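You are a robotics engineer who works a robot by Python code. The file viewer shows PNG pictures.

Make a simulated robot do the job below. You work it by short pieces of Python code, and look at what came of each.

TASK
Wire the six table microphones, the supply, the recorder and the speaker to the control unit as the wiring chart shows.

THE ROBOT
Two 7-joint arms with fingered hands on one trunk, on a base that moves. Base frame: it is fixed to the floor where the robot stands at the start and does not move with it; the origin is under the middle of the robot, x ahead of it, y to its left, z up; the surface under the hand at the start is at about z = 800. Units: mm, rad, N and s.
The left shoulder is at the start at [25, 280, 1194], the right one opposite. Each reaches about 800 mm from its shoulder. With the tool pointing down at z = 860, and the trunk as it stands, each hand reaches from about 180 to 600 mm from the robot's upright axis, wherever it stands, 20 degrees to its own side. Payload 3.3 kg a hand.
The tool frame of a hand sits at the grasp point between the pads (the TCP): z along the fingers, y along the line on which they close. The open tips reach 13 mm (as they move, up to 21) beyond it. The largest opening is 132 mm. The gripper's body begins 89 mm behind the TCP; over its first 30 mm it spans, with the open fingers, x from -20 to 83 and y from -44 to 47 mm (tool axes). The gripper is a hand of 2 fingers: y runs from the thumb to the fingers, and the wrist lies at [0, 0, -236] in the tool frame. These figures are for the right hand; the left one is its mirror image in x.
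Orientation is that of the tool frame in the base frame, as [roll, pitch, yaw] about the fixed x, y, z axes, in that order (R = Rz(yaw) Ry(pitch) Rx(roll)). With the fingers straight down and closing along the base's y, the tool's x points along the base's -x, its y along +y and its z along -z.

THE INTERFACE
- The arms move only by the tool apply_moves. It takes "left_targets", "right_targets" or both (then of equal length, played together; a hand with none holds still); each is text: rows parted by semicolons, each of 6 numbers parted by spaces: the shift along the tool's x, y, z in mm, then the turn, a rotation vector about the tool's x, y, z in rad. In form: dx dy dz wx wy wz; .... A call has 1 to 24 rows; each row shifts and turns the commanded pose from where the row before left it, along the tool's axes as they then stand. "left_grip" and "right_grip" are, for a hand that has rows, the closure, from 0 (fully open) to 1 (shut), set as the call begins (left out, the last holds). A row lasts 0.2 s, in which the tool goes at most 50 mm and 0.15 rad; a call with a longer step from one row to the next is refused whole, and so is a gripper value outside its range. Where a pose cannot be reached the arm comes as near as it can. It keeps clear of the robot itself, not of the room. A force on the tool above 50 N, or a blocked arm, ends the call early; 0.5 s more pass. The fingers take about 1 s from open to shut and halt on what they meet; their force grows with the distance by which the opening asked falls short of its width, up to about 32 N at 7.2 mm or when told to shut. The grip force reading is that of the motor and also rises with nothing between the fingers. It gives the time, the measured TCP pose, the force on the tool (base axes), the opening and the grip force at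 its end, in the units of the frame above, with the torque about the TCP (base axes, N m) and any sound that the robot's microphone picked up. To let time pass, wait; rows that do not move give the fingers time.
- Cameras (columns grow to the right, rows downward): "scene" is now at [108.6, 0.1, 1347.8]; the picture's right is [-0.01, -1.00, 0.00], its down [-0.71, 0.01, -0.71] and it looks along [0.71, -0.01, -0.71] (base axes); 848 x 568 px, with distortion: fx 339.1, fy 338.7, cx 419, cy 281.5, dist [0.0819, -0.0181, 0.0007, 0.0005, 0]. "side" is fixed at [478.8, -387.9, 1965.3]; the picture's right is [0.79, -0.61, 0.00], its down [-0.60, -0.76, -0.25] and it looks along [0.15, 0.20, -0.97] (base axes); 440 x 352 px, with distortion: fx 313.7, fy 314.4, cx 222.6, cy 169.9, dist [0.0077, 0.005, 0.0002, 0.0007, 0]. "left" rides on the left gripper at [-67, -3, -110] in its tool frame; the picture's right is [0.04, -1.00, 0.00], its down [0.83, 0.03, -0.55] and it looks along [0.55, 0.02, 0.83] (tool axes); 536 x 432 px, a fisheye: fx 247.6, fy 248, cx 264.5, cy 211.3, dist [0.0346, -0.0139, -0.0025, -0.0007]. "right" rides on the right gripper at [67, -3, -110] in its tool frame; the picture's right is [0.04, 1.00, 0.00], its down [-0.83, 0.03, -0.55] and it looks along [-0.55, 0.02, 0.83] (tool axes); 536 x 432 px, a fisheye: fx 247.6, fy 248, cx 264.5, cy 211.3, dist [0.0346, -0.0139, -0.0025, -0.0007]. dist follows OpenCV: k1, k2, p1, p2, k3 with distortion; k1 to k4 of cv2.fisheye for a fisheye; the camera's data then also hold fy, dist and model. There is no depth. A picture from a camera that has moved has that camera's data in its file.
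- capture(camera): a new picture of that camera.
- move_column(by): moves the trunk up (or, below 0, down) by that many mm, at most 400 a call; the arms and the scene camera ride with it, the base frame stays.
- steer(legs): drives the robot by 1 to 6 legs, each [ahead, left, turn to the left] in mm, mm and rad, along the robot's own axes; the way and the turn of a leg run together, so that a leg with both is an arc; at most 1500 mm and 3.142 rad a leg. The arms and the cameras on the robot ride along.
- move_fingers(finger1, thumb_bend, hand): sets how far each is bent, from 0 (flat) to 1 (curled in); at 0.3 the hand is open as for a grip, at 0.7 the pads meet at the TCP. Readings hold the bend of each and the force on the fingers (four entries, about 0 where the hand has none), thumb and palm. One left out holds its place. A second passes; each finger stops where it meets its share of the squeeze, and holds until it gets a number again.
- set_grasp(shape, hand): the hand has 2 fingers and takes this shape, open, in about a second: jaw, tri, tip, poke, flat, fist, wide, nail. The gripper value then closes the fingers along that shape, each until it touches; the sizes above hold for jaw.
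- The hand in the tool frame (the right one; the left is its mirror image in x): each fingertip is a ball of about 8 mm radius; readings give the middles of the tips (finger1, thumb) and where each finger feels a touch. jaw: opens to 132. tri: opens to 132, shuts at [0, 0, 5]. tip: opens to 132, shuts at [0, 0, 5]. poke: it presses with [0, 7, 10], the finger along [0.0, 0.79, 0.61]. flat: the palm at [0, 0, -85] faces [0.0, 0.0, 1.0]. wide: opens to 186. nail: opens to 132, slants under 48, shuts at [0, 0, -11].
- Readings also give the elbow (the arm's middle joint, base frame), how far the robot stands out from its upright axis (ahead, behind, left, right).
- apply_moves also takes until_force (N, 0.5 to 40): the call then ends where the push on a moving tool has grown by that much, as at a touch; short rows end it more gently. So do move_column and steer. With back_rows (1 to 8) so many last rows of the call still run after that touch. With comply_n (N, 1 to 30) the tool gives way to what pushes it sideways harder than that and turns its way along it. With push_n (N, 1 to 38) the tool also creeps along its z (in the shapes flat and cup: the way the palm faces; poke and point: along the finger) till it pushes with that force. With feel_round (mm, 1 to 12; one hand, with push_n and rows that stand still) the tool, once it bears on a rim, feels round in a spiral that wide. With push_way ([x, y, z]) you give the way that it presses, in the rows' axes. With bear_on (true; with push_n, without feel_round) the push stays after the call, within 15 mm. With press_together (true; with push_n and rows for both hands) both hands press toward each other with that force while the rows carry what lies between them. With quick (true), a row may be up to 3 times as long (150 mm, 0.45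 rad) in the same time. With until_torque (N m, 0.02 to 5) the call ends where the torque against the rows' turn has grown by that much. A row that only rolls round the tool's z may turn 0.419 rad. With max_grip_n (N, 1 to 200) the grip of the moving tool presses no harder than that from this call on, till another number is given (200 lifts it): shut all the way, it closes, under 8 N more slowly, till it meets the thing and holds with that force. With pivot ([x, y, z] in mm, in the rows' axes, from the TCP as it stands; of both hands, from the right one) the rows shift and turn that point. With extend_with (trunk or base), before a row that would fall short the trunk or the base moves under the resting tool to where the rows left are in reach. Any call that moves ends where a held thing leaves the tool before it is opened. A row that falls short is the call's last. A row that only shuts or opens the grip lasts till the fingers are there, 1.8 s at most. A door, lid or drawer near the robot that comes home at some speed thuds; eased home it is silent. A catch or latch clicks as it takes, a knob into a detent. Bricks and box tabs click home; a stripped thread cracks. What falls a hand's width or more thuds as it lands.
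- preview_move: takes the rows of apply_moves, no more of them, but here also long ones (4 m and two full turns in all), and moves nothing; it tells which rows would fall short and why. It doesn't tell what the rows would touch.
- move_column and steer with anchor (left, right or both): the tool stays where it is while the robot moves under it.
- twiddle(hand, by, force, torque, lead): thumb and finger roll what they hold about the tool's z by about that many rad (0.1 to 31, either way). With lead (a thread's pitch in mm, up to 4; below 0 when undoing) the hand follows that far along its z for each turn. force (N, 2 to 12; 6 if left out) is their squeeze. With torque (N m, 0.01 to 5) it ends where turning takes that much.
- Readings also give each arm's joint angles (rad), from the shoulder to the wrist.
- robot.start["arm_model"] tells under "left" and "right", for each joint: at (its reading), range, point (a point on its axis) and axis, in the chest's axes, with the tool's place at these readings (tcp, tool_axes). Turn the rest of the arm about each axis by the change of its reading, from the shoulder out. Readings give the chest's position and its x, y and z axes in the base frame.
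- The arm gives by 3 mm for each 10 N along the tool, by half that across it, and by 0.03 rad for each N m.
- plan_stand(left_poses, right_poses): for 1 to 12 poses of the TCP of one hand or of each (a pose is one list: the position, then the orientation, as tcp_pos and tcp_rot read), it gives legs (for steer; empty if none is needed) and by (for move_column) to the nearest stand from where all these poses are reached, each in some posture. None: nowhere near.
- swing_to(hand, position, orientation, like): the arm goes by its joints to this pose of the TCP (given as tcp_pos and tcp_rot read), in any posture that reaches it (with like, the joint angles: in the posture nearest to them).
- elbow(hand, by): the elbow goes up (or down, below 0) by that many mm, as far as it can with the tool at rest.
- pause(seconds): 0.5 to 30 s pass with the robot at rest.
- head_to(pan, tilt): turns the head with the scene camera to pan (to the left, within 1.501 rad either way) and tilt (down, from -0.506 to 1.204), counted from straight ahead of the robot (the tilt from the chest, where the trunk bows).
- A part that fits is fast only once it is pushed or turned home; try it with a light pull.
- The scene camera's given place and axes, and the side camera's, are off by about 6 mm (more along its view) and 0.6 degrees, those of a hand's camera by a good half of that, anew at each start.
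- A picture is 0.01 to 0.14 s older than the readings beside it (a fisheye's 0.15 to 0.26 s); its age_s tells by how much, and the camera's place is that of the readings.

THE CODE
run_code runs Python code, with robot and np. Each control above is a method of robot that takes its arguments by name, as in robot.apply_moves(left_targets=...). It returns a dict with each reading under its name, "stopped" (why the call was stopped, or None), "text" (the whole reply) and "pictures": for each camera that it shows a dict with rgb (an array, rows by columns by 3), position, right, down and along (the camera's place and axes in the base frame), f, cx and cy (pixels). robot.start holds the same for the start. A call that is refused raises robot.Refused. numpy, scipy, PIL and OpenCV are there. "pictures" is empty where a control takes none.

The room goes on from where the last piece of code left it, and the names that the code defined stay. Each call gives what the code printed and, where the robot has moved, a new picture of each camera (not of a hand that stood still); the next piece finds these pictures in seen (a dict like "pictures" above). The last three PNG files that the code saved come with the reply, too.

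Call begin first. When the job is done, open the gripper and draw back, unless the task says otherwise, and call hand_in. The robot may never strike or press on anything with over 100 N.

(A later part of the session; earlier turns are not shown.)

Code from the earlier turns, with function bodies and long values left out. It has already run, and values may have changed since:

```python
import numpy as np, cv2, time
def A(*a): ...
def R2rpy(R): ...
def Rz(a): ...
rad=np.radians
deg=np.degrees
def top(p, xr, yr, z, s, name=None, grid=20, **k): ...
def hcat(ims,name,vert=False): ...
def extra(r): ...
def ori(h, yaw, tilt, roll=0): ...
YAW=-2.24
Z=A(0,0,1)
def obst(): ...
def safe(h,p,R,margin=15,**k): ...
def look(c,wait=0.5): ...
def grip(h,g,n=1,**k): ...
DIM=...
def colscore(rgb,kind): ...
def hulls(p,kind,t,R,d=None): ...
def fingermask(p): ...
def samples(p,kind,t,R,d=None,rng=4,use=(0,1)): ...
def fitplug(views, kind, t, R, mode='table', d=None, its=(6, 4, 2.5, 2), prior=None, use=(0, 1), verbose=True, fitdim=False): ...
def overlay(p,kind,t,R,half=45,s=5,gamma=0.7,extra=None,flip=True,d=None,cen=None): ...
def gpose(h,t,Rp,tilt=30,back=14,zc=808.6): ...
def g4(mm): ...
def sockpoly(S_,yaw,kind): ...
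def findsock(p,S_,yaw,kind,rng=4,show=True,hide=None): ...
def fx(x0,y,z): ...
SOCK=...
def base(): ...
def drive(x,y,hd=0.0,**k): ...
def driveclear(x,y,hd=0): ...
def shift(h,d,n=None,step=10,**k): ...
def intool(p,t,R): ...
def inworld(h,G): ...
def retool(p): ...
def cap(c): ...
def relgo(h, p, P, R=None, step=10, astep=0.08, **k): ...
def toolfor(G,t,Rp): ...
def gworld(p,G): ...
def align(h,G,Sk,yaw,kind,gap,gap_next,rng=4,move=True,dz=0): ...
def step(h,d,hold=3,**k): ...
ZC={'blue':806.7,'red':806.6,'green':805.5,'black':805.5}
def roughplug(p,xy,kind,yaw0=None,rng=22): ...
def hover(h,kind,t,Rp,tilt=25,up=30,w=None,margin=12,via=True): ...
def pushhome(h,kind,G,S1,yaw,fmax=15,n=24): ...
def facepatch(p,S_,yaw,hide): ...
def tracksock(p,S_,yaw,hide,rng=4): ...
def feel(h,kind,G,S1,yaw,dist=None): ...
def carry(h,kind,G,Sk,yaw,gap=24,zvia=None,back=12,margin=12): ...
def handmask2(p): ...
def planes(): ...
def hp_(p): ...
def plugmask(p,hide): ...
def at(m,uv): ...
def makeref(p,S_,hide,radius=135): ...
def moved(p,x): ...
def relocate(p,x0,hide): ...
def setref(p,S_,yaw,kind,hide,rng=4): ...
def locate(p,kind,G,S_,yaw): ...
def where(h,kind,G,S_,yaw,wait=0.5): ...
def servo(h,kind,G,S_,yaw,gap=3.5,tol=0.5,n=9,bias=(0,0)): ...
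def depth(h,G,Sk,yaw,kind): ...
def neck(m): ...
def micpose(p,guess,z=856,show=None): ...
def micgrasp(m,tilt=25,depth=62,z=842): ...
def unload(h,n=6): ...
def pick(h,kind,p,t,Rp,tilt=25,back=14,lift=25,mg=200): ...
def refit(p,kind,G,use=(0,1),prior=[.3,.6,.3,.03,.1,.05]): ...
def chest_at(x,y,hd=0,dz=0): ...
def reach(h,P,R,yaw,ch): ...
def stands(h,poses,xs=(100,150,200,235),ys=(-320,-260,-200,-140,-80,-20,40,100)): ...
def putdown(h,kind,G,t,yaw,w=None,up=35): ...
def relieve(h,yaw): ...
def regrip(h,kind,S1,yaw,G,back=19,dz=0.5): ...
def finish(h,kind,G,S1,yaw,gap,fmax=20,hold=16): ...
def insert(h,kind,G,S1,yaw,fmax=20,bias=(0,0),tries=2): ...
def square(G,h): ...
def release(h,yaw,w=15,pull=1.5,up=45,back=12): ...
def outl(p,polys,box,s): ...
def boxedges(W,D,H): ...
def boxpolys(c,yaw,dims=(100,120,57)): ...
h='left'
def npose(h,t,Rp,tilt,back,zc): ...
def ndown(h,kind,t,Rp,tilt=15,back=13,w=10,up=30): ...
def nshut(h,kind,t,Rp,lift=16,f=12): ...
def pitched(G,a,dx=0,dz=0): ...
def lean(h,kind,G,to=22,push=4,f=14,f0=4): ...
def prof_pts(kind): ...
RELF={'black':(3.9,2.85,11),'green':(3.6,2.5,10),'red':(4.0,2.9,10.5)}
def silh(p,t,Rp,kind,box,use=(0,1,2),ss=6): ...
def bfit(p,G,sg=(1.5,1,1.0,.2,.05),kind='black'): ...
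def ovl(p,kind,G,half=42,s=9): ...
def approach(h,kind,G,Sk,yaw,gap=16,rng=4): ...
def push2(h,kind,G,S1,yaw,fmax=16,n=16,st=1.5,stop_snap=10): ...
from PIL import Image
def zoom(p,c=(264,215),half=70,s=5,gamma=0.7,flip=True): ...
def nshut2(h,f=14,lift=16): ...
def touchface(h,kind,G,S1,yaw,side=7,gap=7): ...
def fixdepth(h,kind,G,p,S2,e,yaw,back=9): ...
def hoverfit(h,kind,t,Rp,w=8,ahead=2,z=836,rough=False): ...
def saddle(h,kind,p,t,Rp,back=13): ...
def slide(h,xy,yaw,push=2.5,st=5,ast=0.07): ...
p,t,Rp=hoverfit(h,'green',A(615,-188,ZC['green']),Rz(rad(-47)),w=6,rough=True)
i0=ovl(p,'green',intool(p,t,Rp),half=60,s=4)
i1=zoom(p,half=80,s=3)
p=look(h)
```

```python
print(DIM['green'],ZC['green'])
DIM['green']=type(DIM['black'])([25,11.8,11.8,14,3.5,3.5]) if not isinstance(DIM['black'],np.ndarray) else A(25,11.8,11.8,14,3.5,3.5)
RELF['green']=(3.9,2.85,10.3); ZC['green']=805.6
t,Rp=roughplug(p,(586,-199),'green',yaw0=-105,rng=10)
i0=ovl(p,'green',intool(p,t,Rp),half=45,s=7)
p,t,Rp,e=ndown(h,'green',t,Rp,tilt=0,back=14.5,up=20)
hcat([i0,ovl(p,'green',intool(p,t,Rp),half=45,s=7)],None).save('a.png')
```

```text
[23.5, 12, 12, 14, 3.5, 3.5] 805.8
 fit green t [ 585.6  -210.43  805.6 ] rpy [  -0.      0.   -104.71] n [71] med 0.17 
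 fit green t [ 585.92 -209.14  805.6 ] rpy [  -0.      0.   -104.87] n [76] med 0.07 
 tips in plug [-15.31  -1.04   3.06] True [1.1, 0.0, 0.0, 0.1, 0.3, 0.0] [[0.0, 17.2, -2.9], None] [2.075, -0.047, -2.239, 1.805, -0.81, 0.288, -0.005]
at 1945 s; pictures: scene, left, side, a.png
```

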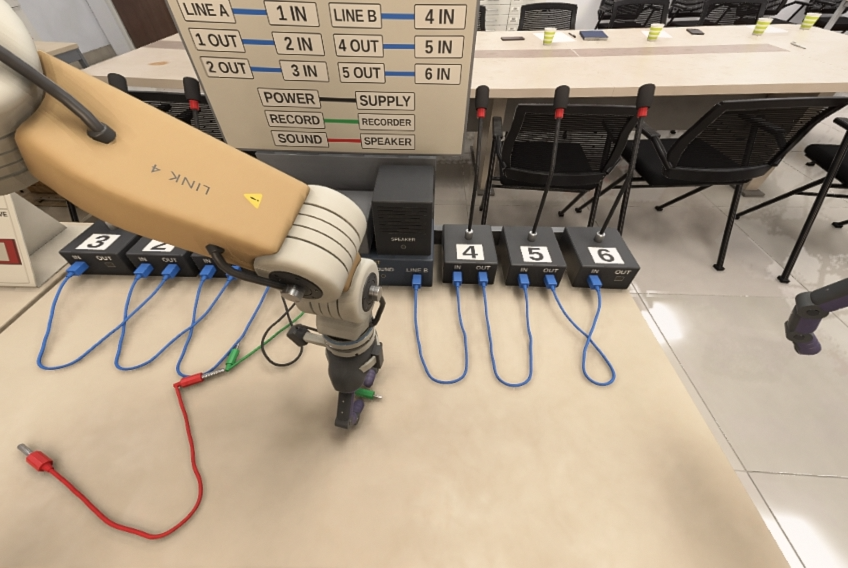

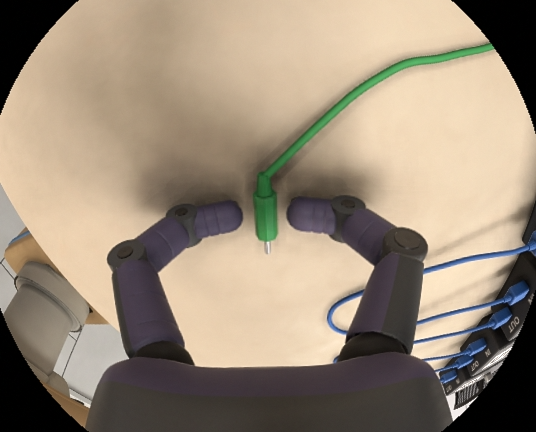

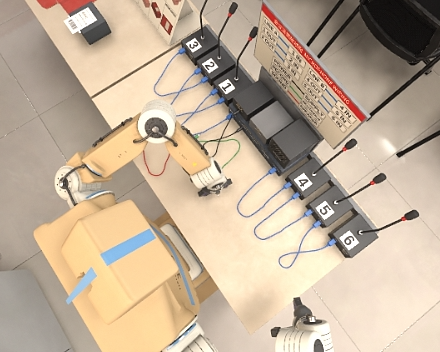

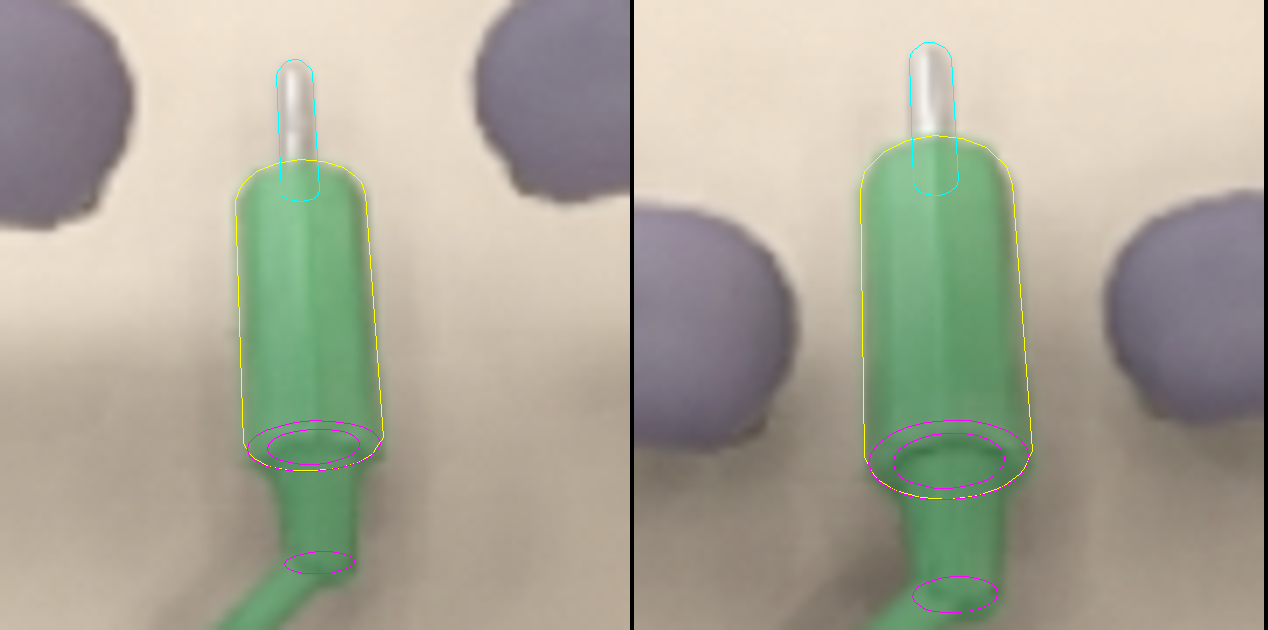

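```python
G,im=nshut(h,'green',t,Rp,f=14)
p=lean(h,'green',G,to=25)
G=refit(p,'green',pitched(G,13,dz=-0.5)); print(G[0],deg(R2rpy(G[1])))
hcat([im,ovl(p,'green',G,half=45,s=7)],None).save('a.png')
```

```text
shut 8.7 5.2 [[0.4, 11.3, -11.8], [-0.1, -12.9, -11.5]] [[-0.2, 7.3, -8.1], [0.1, -8.0, -10.2]]
 fit green t [ 587.62 -208.93  805.97] rpy [   0.     -0.   -104.87] n [43] med 0.20 
 G [ 13.72  -1.12 -10.79] [179.76  -0.01   0.04] -> [ 13.59  -1.11 -10.34] [179.95  -1.47  -0.09] 7.1 14.4 [[0.6, 5.0, -10.4], [0.1, -7.3, -10.9]]
 touch [587.6, -195.4, 796.8] True
 light 7.5 4.2 [[-0.4, 5.2, -10.6], [0.3, -7.1, -9.5]]
 leaned [-0.2, 1.3, 2.8] 8.0 3.8 [[-2.2, 5.6, -9.2], [-0.4, -6.8, -9.0]] [[-0.1, 10.6, -10.6], [0.6, -12.9, -12.3]]
 firm 6.9 13.7 [[0.1, 5.1, -9.0], [-0.2, -6.5, -9.3]] [[-0.2, 9.9, -11.3], [0.4, -12.5, -12.4]]
 up 6.1 14.1 [[0.0, 4.9, -8.8], [0.5, -5.7, -10.0]] [[-0.2, 9.9, -11.3], [0.4, -12.5, -12.4]]
[12.21 -1.4  -5.45] [-179.41  -19.65   -1.91]
at 1959 s; pictures: scene, left, side, a.png
```

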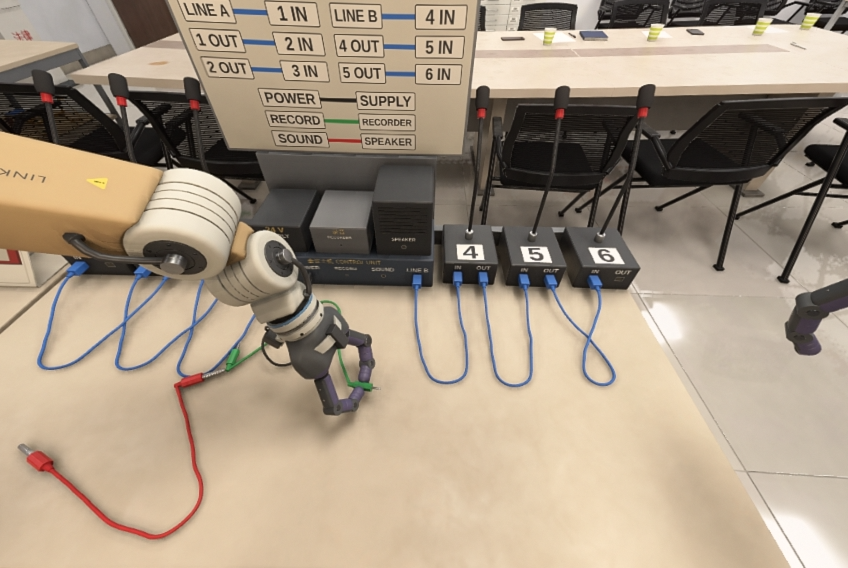

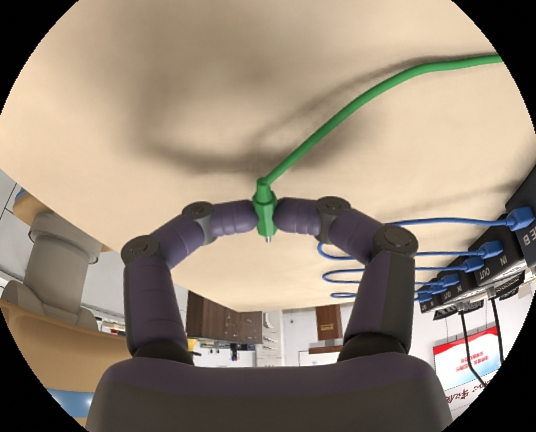

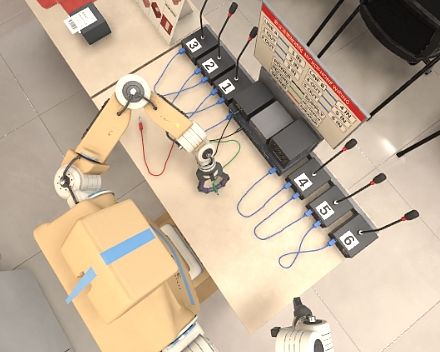

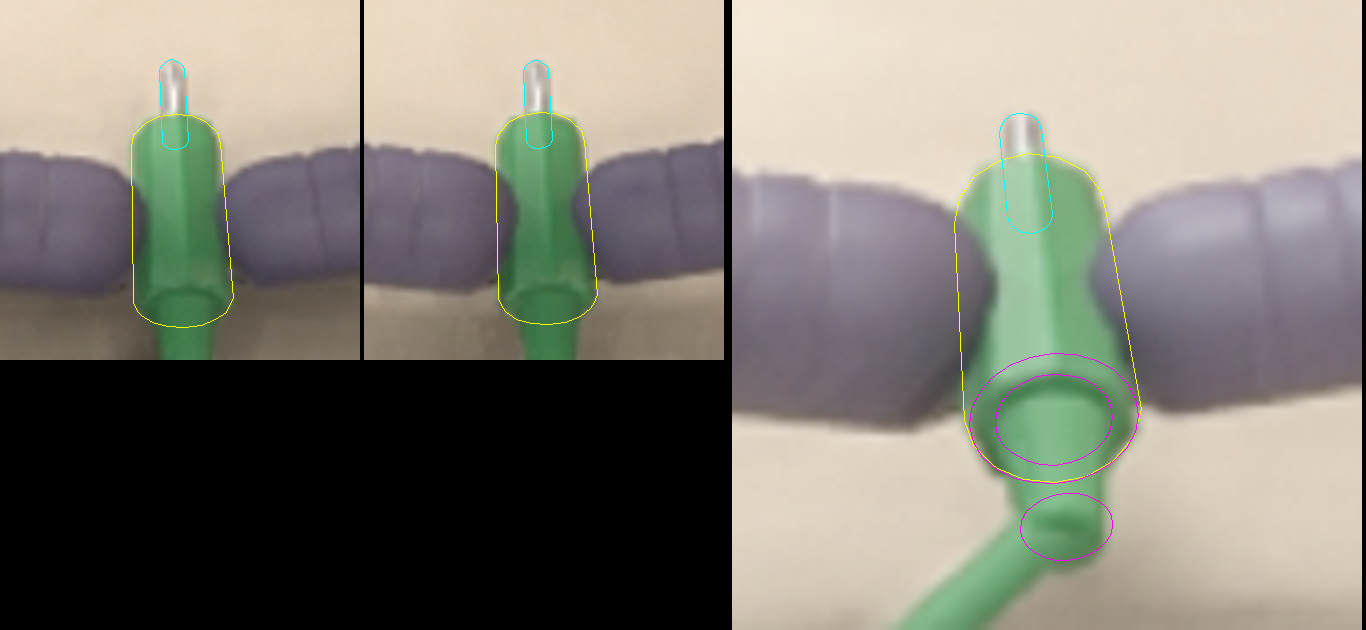

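```python
r=shift(h,Z*25,step=10)
r=safe(h,A(570,-330,850),ori(h,-90,20),quiet=True,fix=0,step=12,until_force=3); extra(r); print(r[h+'_tcp_pos'],r[h+'_joint angles'],r[h+'_contact_force'])
```

```text
[570.2, -331.8, 851.6] [1.995, -0.037, -1.946, 1.747, -0.77, 0.204, 0.304] [0.2, 0.5, -0.3]
at 1966 s; pictures: scene, left, side
```

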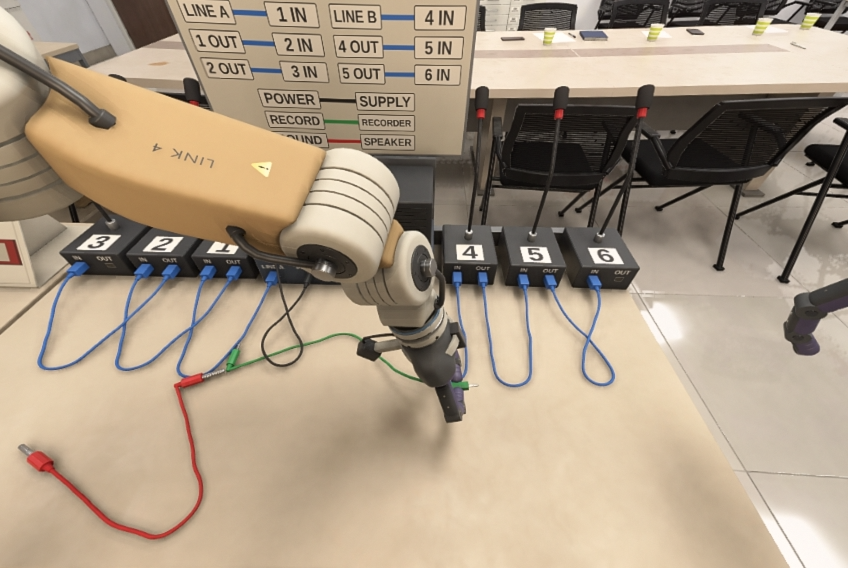

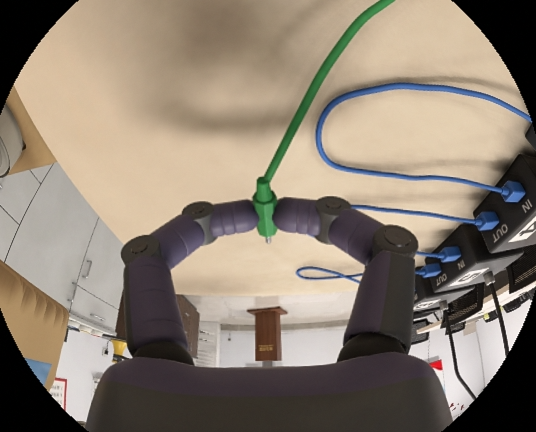

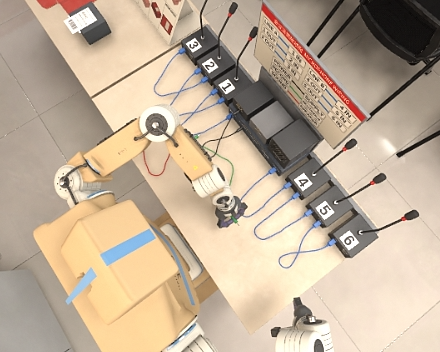

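```python
r=safe(h,A(535,-430,850),ori(h,-90,25),quiet=True,fix=0,step=10,until_force=3); extra(r); print(r[h+'_tcp_pos'],r[h+'_joint angles'],r[h+'_contact_force'])
pa=cap('scene'); i0=Image.fromarray(pa['rgb'][250:480,130:560])
r=safe(h,A(535,-510,850),ori(h,-90,30),quiet=True,fix=0,step=10,until_force=3); extra(r); print(r[h+'_tcp_pos'],r[h+'_joint angles'],r[h+'_contact_force'])
i0.resize((860,460)).save('a.png')
```

```text
[534.5, -429.8, 848.5] [1.874, -0.271, -1.785, 1.534, -0.873, 0.124, 0.335] [-0.2, 0.4, -1.2]
PREVIEW: left hand would fall short: row 1, 2, 3, 4, 5, 6, 7, 8, 9 (row 1: the arm would meet the robot's body; short by 3.0 mm and 0.0 rad; no clear posture reaches the last pose from here; it does with the base -71.0 mm ahead and -71.0 to the left; it does with the tool turned by [-0.262, 0.0, 0.0] rad about the base axes; with extend_with the robot looks for a place from which the rows are in reach)
left fingertips at the last pose, as now bent (base frame): [[526.0, -504.0, 861.0], [548.0, -504.0, 862.0]]
Traceback (most recent call last):
  File "code225", line 3, in <module>
    r=safe(h,A(535,-510,850),ori(h,-90,30),quiet=True,fix=0,step=10,until_force=3); extra(r); print(r[h+'_tcp_pos'],r[h+'_joint angles'],r[h+'_contact_force'])
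RuntimeError: not in reach
at 1970 s; pictures: scene, left, side
```

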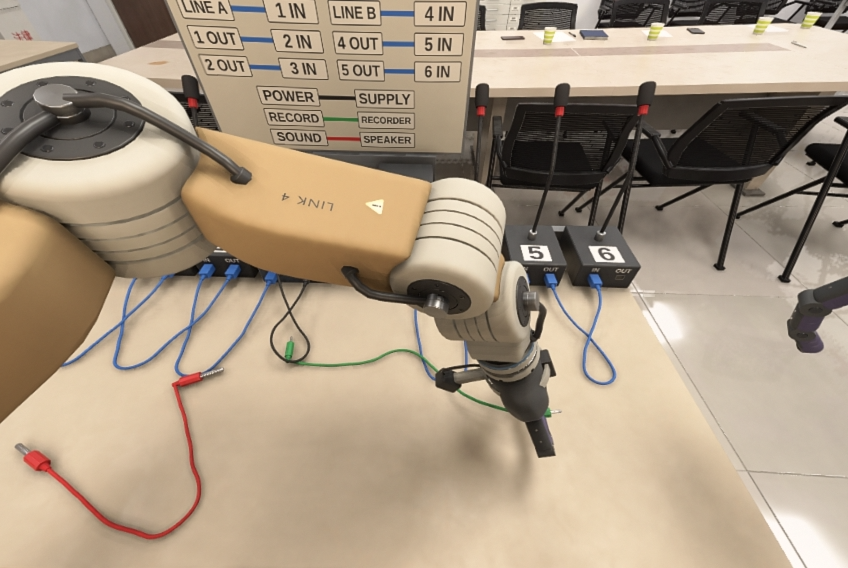

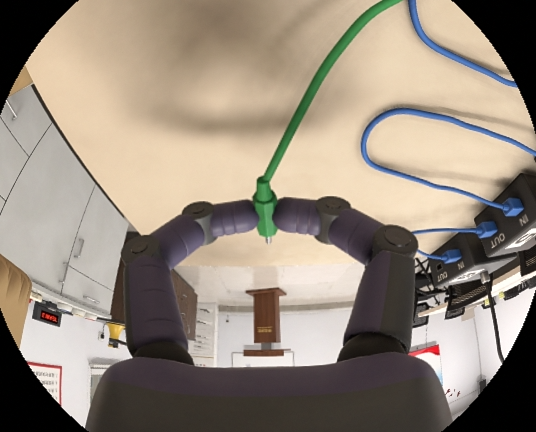

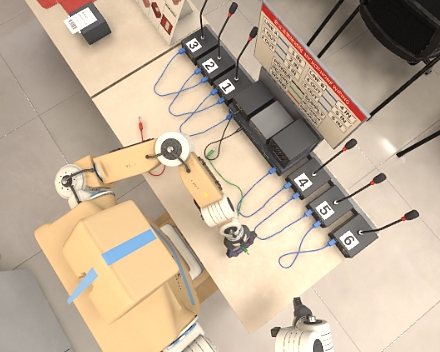

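```python
print(driveclear(120,-322))
r=drive(120,-322); print(base(),r[h+'_tcp_pos'],r[h+'_opening'],r['stopped'])
```

```text
(270, 'wrist', 'speaker', 'left')
base [120.8, -322.5, -0.01] None
[ 120.8  -322.5    -0.01] [420.0, -478.6, 849.3] 5.9 None
at 1972 s; pictures: scene, right, left, side
```

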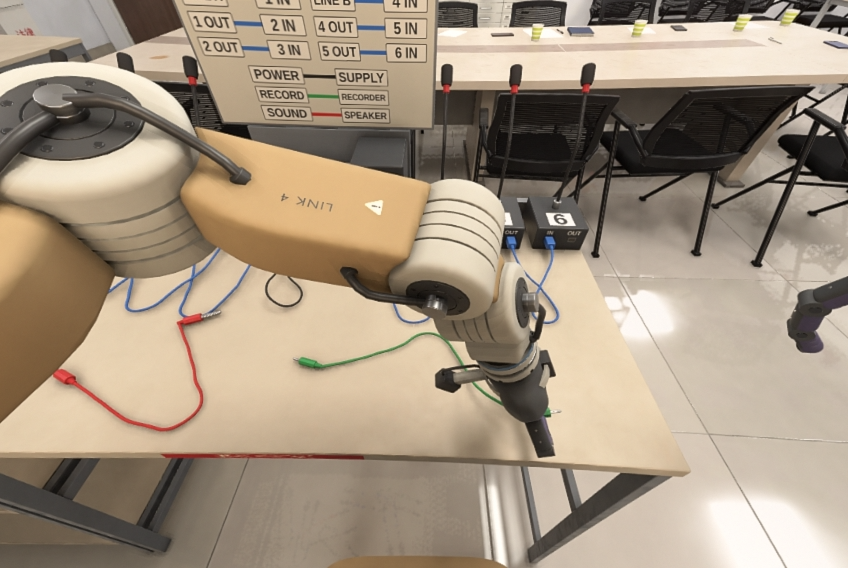

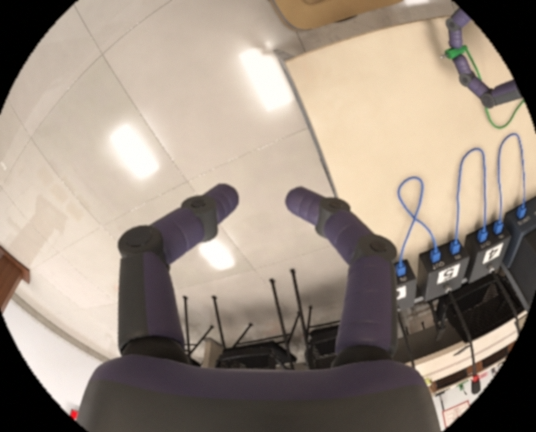

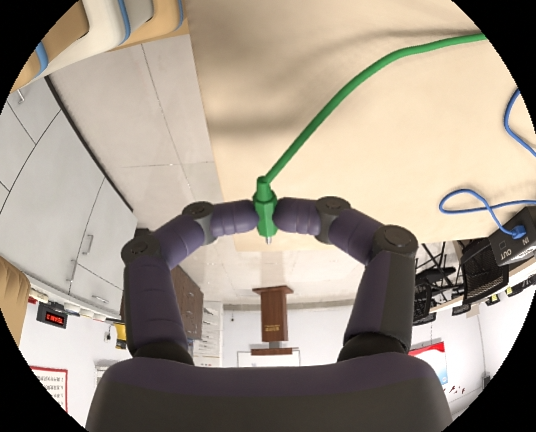

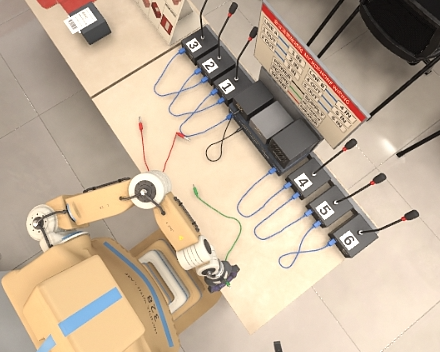

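```python
r=safe(h,A(450,-430,890),ori(h,-80,20),quiet=True,fix=0,step=10,until_force=3); extra(r)
r=drive(232,-320); print(r[h+'_tcp_pos'])
r=safe(h,A(660,-340,900),ori(h,-45,19),quiet=True,fix=0,step=12,until_force=3); extra(r)
P,R=toolfor(G,A(745,-200,870),Rz(rad(YAW)))
r=safe(h,P,R,quiet=True,fix=0,step=12,until_force=3); extra(r); print(r[h+'_tcp_pos'],r[h+'_joint angles'],r[h+'_opening'])
```

```text
base [228.3, -317.8, -0.009] None
[561.3, -427.2, 889.3]
[736.3, -199.2, 861.4] [1.899, 0.194, -1.831, 1.503, -1.279, -0.049, 1.251] 6.0
at 1990 s; pictures: scene, right, left, side
```

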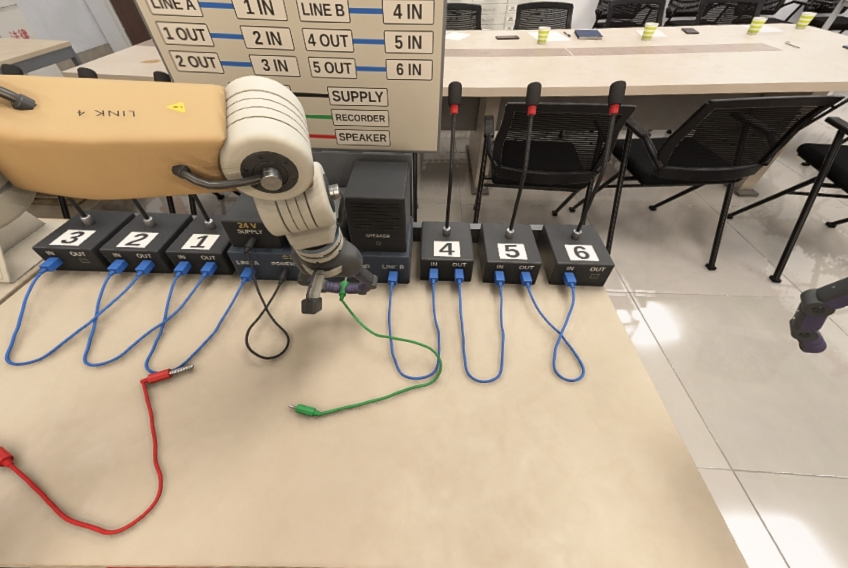

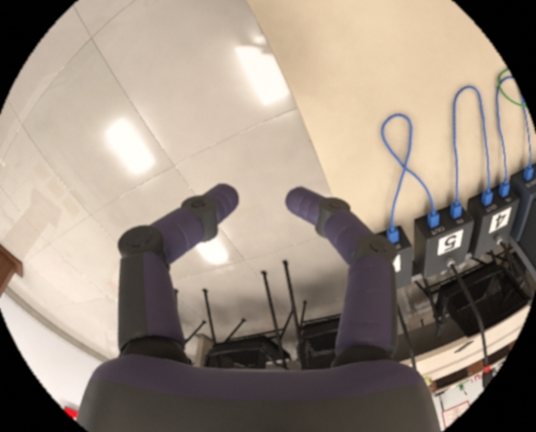

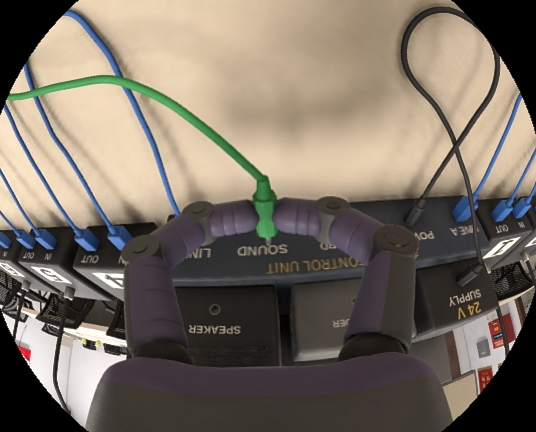

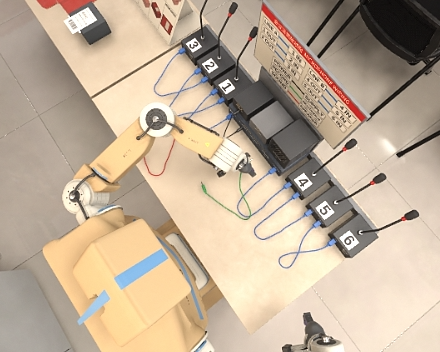

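```python
p=look(h); G=refit(p,'green',G); print(G[0],deg(R2rpy(G[1]))); i0=ovl(p,'green',G,half=42,s=7)
p,S1,im=approach(h,'green',G,SOCK['RECORD']+A(0,0,-1),YAW,gap=18)
print(S1); hcat([i0,im,ovl(p,'green',G,half=60,s=5)],None).save('a.png')
```

```text
[12.72 -1.39 -6.63] [-179.52  -14.18   -1.44]
 socket off dy -0.5 dz -0.2 score 45.0 n 20
 q [1.805, 0.248, -1.922, 1.213, -1.18, 0.065, 0.937] [(62, 'hand', 'speaker'), (187, 'hand', 'chart')]
[ 817.74 -140.    828.6 ]
at 1995 s; pictures: scene, left, side, a.png
```

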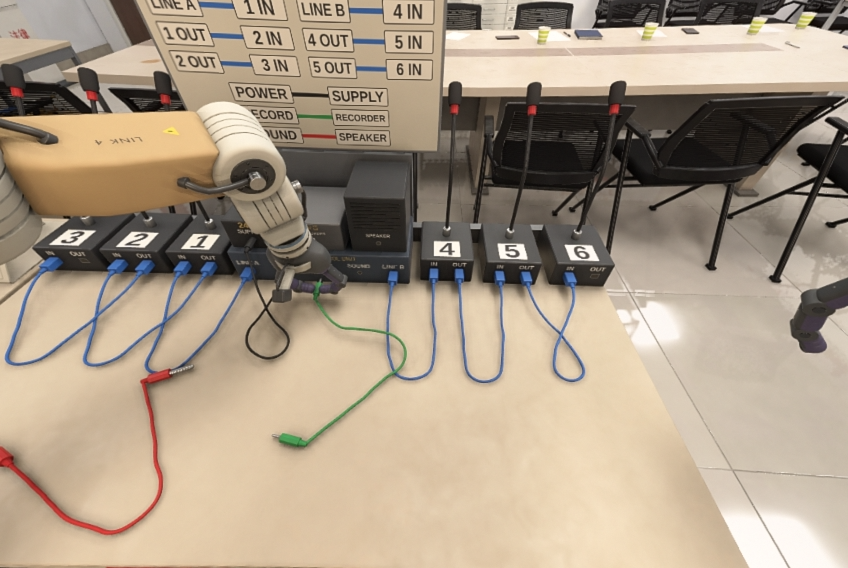

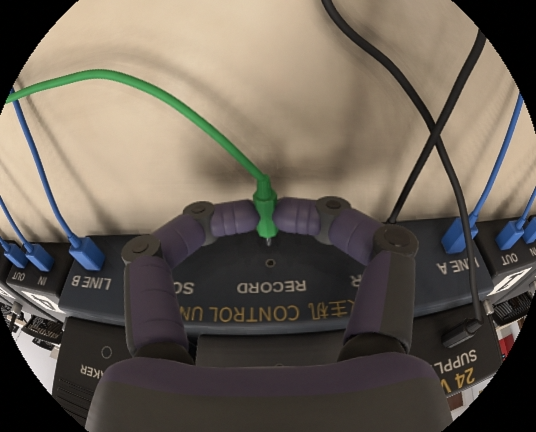

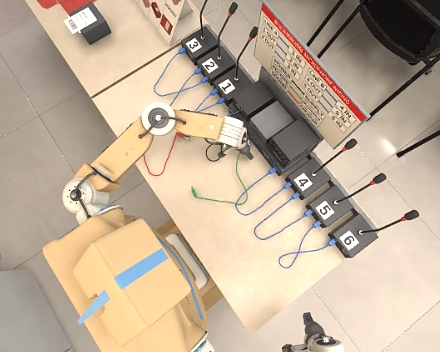

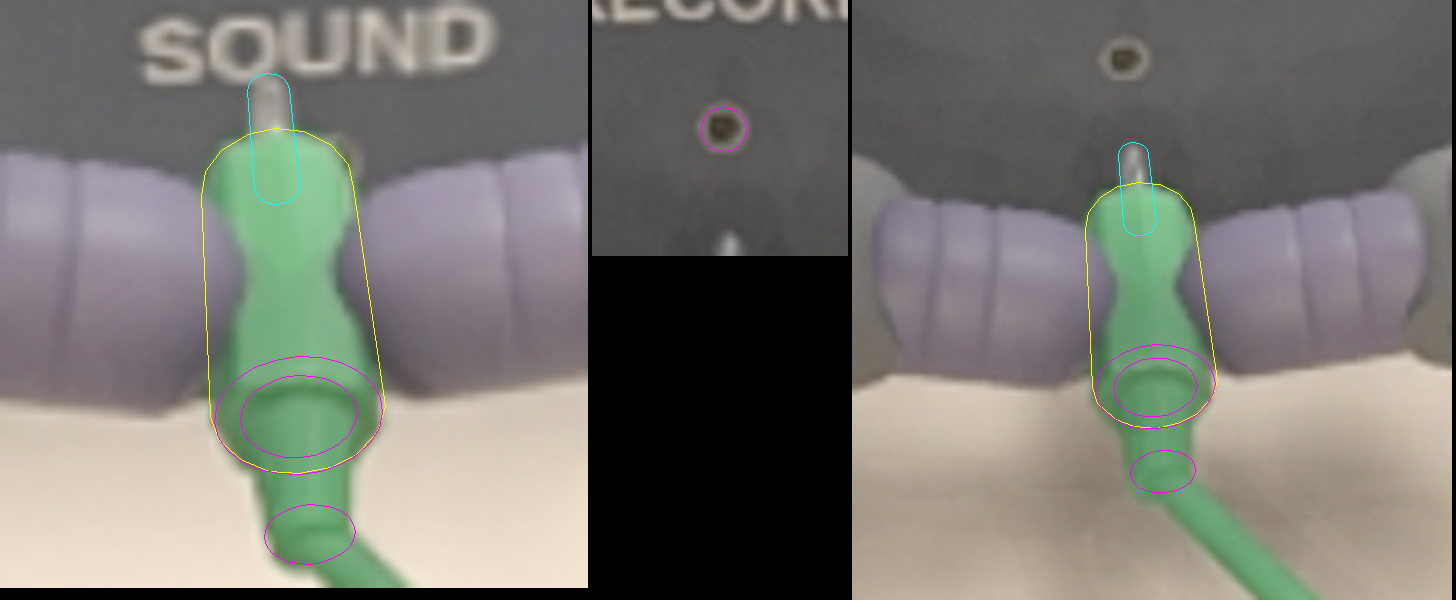

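```python
G=refit(p,'green',G); print(G[0],deg(R2rpy(G[1])))
p,S2,e,st=touchface(h,'green',G,S1,YAW,side=6,gap=6); i0=ovl(p,'green',G,half=42,s=6)
if st and abs(e[0])<3:
    S1,im0=fixdepth(h,'green',G,p,S2,e,YAW)
    p,S2,e,im1=servo(h,'green',G,S1,YAW,gap=3,tol=.4); print(e)
    hcat([i0,im0,im1],None).save('a.png')
else: i0.save('a.png')
```

```text
[12.58 -1.66 -6.76] [-179.47  -12.79   -1.37]
 servo (18.0 -6.2 1.8 c0.99) (6.1 -1.1 0.9 c0.97)
 touch e [2.47 5.96 0.96] True [0.8, -0.8, 0.2] 0.9646130132677424
 socket [ 817.74 -140.    828.6 ] -> [ 815.27 -139.93  830.25]
 socket off dy -0.4 dz 1.1 score 45.0 n 20
 servo (8.7 6.1 2.1 c1.00) (3.4 0.6 -0.4 c0.94) (3.4 -0.4 0.1 c0.94)
[ 3.41 -0.36  0.14]
at 2004 s; pictures: scene, left, side, a.png
```

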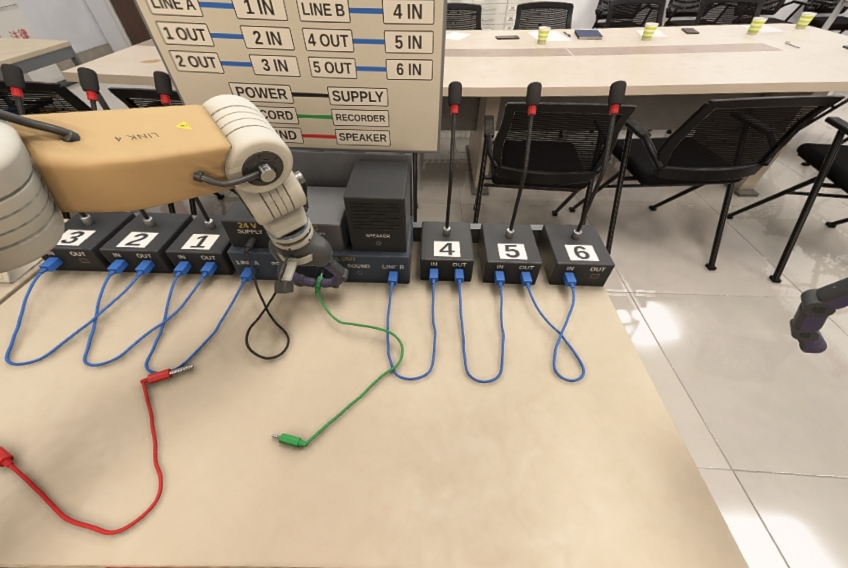

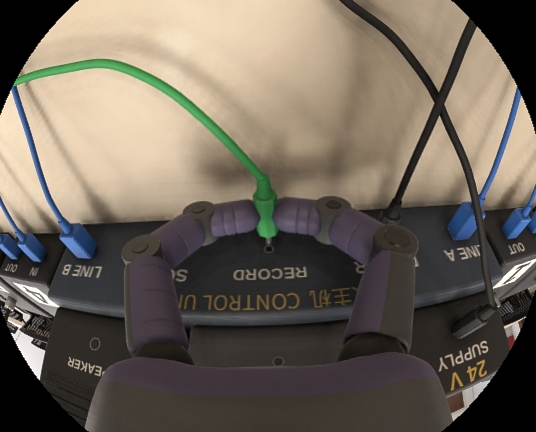

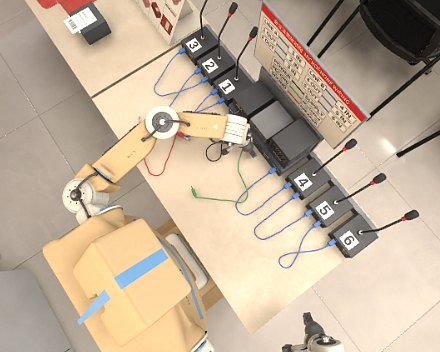

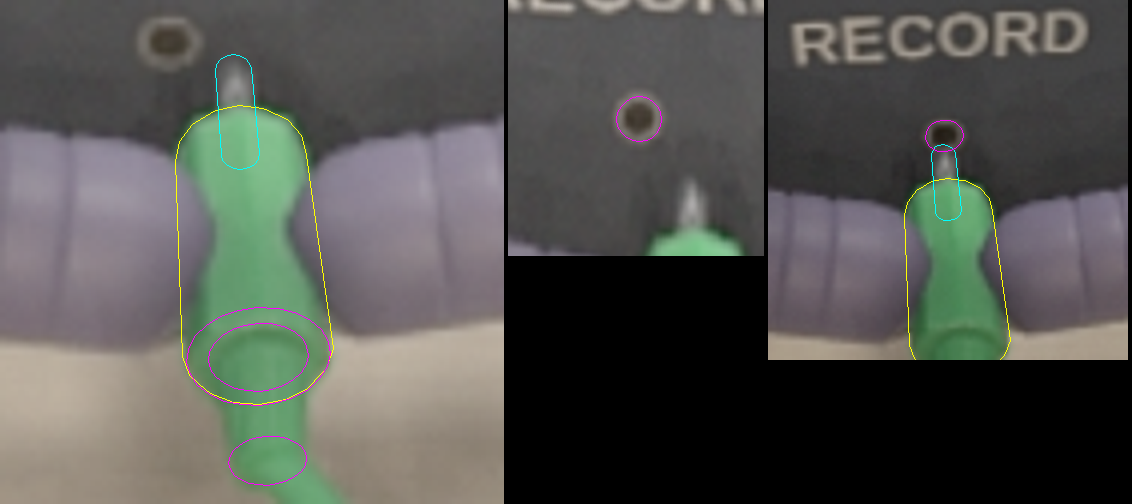

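```python
e,im=feel(h,'green',G,S1,YAW,dist=10); print(e)
p=look(h)
hcat([im,ovl(p,'green',G,half=42,s=7)],None).save('a.png')
```

```text
feel: tip->socket [-7.    0.5  -1.06] c0.96 [-4.3, 0.0, -0.7] False
[-7.    0.5  -1.06]
at 2008 s; pictures: scene, left, side, a.png
```

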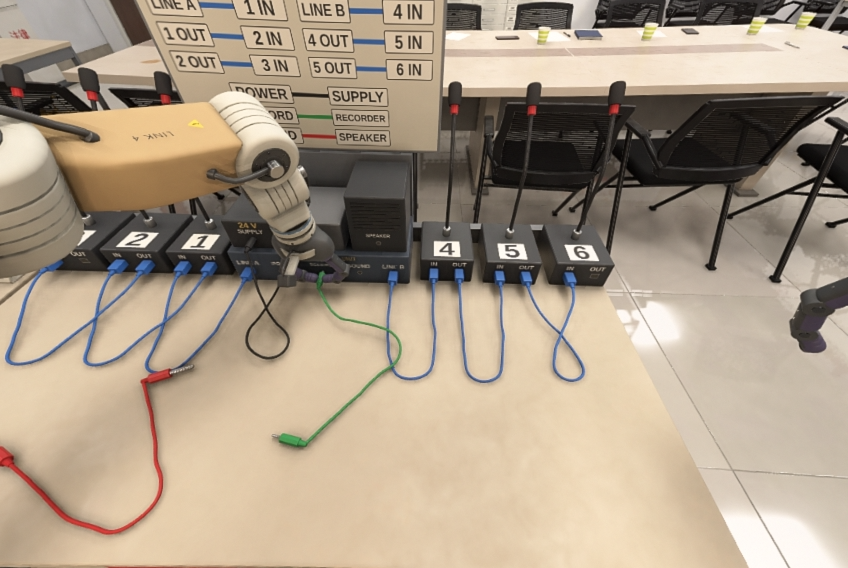

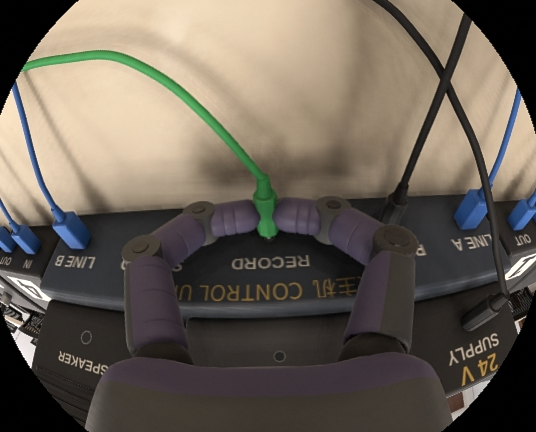

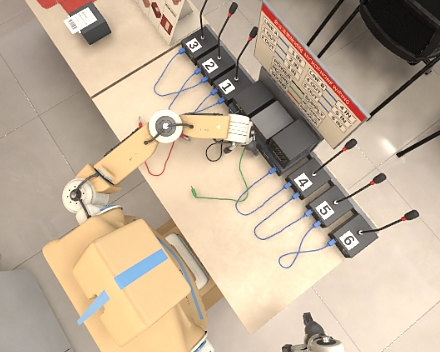

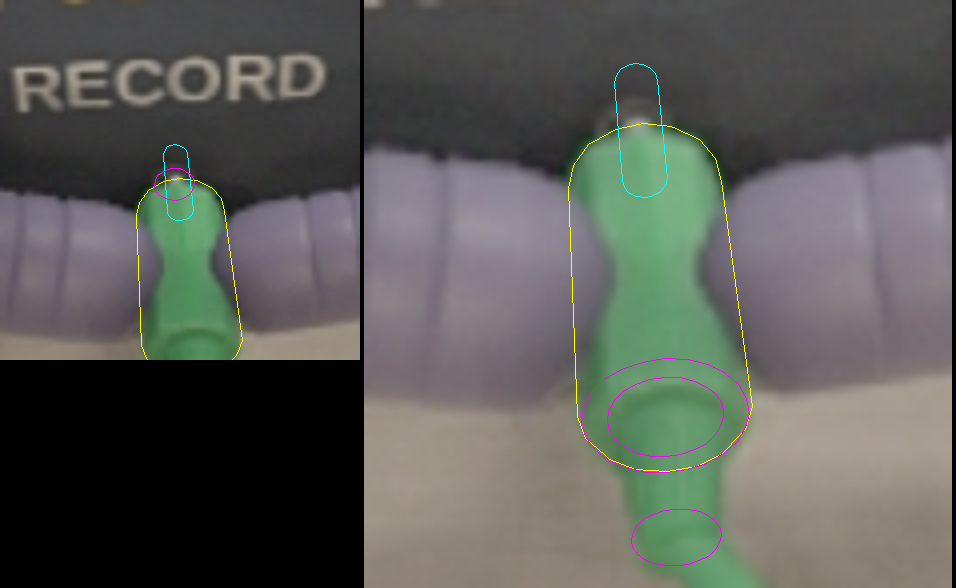

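```python
snap,p=push2(h,'green',G,S1,YAW,fmax=16,n=12); print(snap)
ovl(p,'green',G,half=55,s=6).save('a.png')
```

```text
push 6.5(0.5,-1.3):-4,1,-1 | 6.2(0.5,-1.1):-5,0,0 | 5.5(0.6,-0.8):-9,1,2 | 4.2(0.8,-0.7):-13,2,2 | 1.7(0.9,-1.0):-8,3,0 | 0.3(0.7,-0.8):-9,1,-0 heard: snap | -0.7(0.6,-0.8):-11,0,2 5.7 14.2 [[0.6, 4.0, -9.3], [1.1, -6.8, -8.1]]
True
at 2014 s; pictures: scene, left, side, a.png
```

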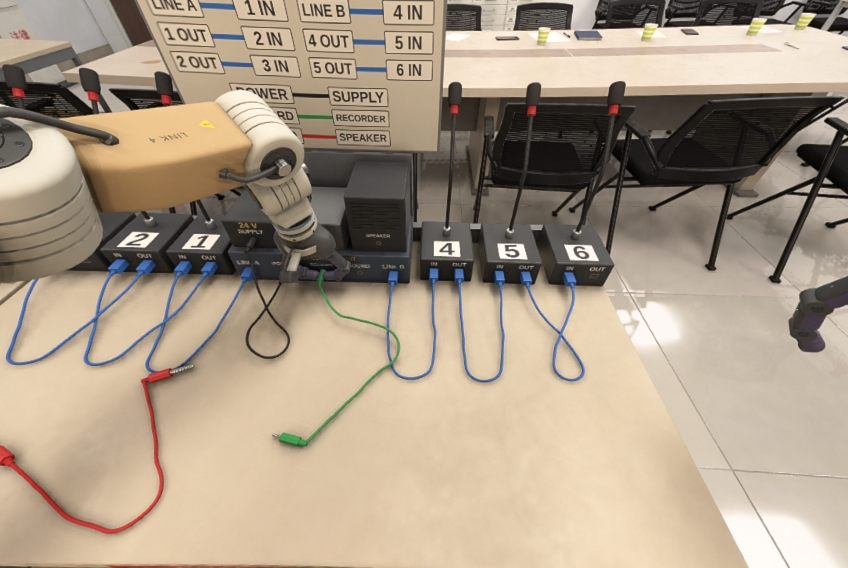

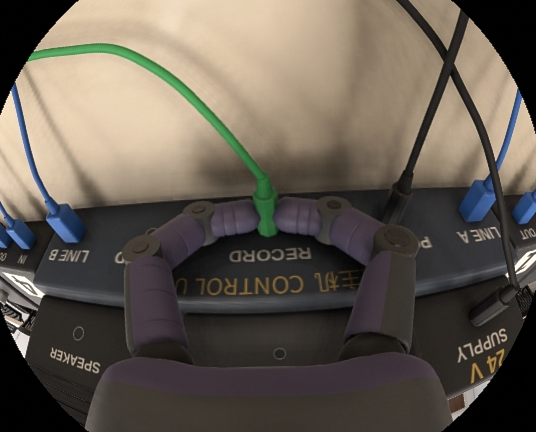

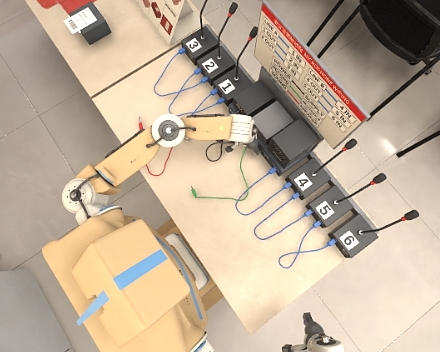

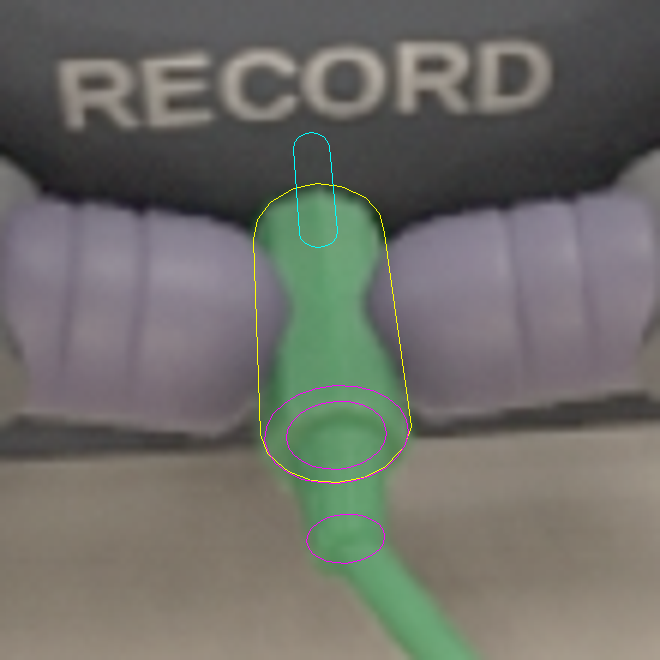

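```python
snap,p=push2(h,'green',G,S1,YAW,fmax=13,n=2,st=1.0)
r=release(h,YAW,w=9,up=50,back=25)
p=look(h); i0=zoom(p,c=(264,180),half=70,s=4)
r=safe(h,A(600,-130,890),ori(h,30,0),quiet=True,fix=0); p=look(h)
t,Rp=roughplug(p,(510,-135),'green',yaw0=80,rng=25)
hcat([i0,top(p,(450,720),(-340,-40),805,2.4,None,20)],None).save('a.png')
```

```text
push -0.9(0.5,-0.9):-13,1,0 | -1.9(0.2,-0.8):-13,0,2 6.0 14.1 [[2.0, 4.9, -8.4], [1.6, -7.4, -8.5]]
 pull [-12.53  -7.51  -0.01   3.24]
 fit green t [ 522.46 -141.86  805.6 ] rpy [ 0.   -0.   74.83] n [66] med 0.18
at 2026 s; pictures: scene, left, side, a.png
```

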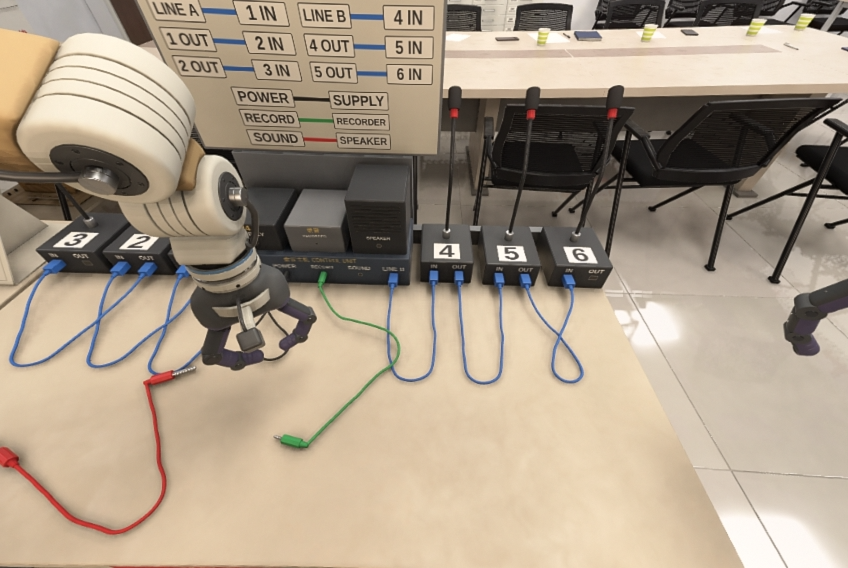

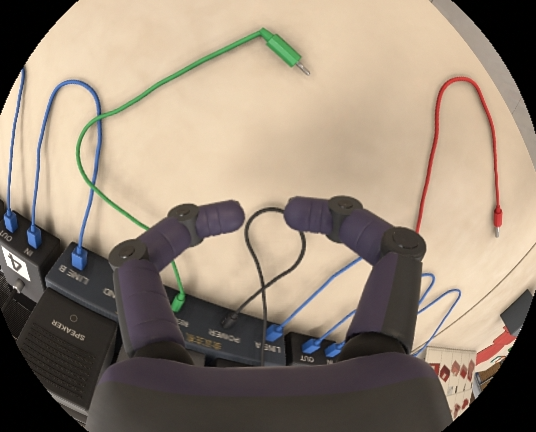

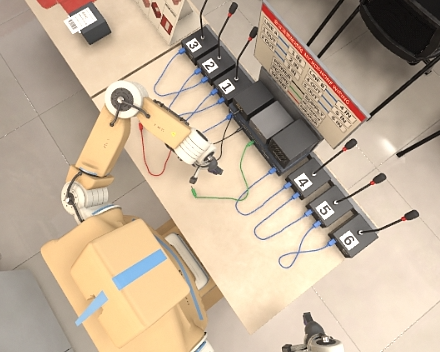

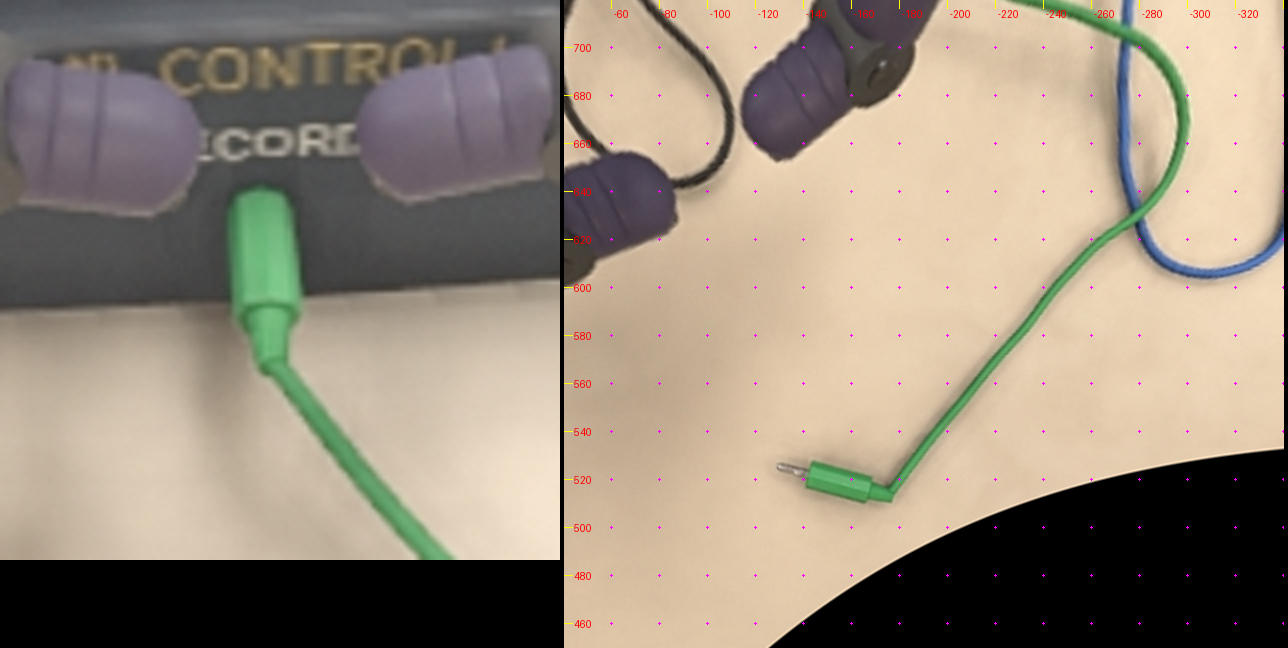

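```python
P,R=npose(h,t,Rp,0,14,809); P2,R2=npose(h,t,Rp,25,14,809)
print(robot.start['arm_model']['left']['joints'][-1] if 'joints' in robot.start['arm_model']['left'] else list(robot.start['arm_model']['left'].keys()))
print(stands(h,[(P,R),(P2,R2)],xs=(100,150,200,228),ys=(-320,-260)))
```

```text
['at', 'range', 'point', 'axis', 'slides', 'tcp', 'tool_axes']
        -320   -260
Traceback (most recent call last):
  File "code233", line 3, in <module>
    print(stands(h,[(P,R),(P2,R2)],xs=(100,150,200,228),ys=(-320,-260)))
          ~~~~~~^^^^^^^^^^^^^^^^^^^^^^^^^^^^^^^^^^^^^^^^^^^^^^^^^^^^^^^
ValueError: not enough values to unpack (expected 3, got 2)
at 2026 s; pictures: none, as the robot has not moved
```

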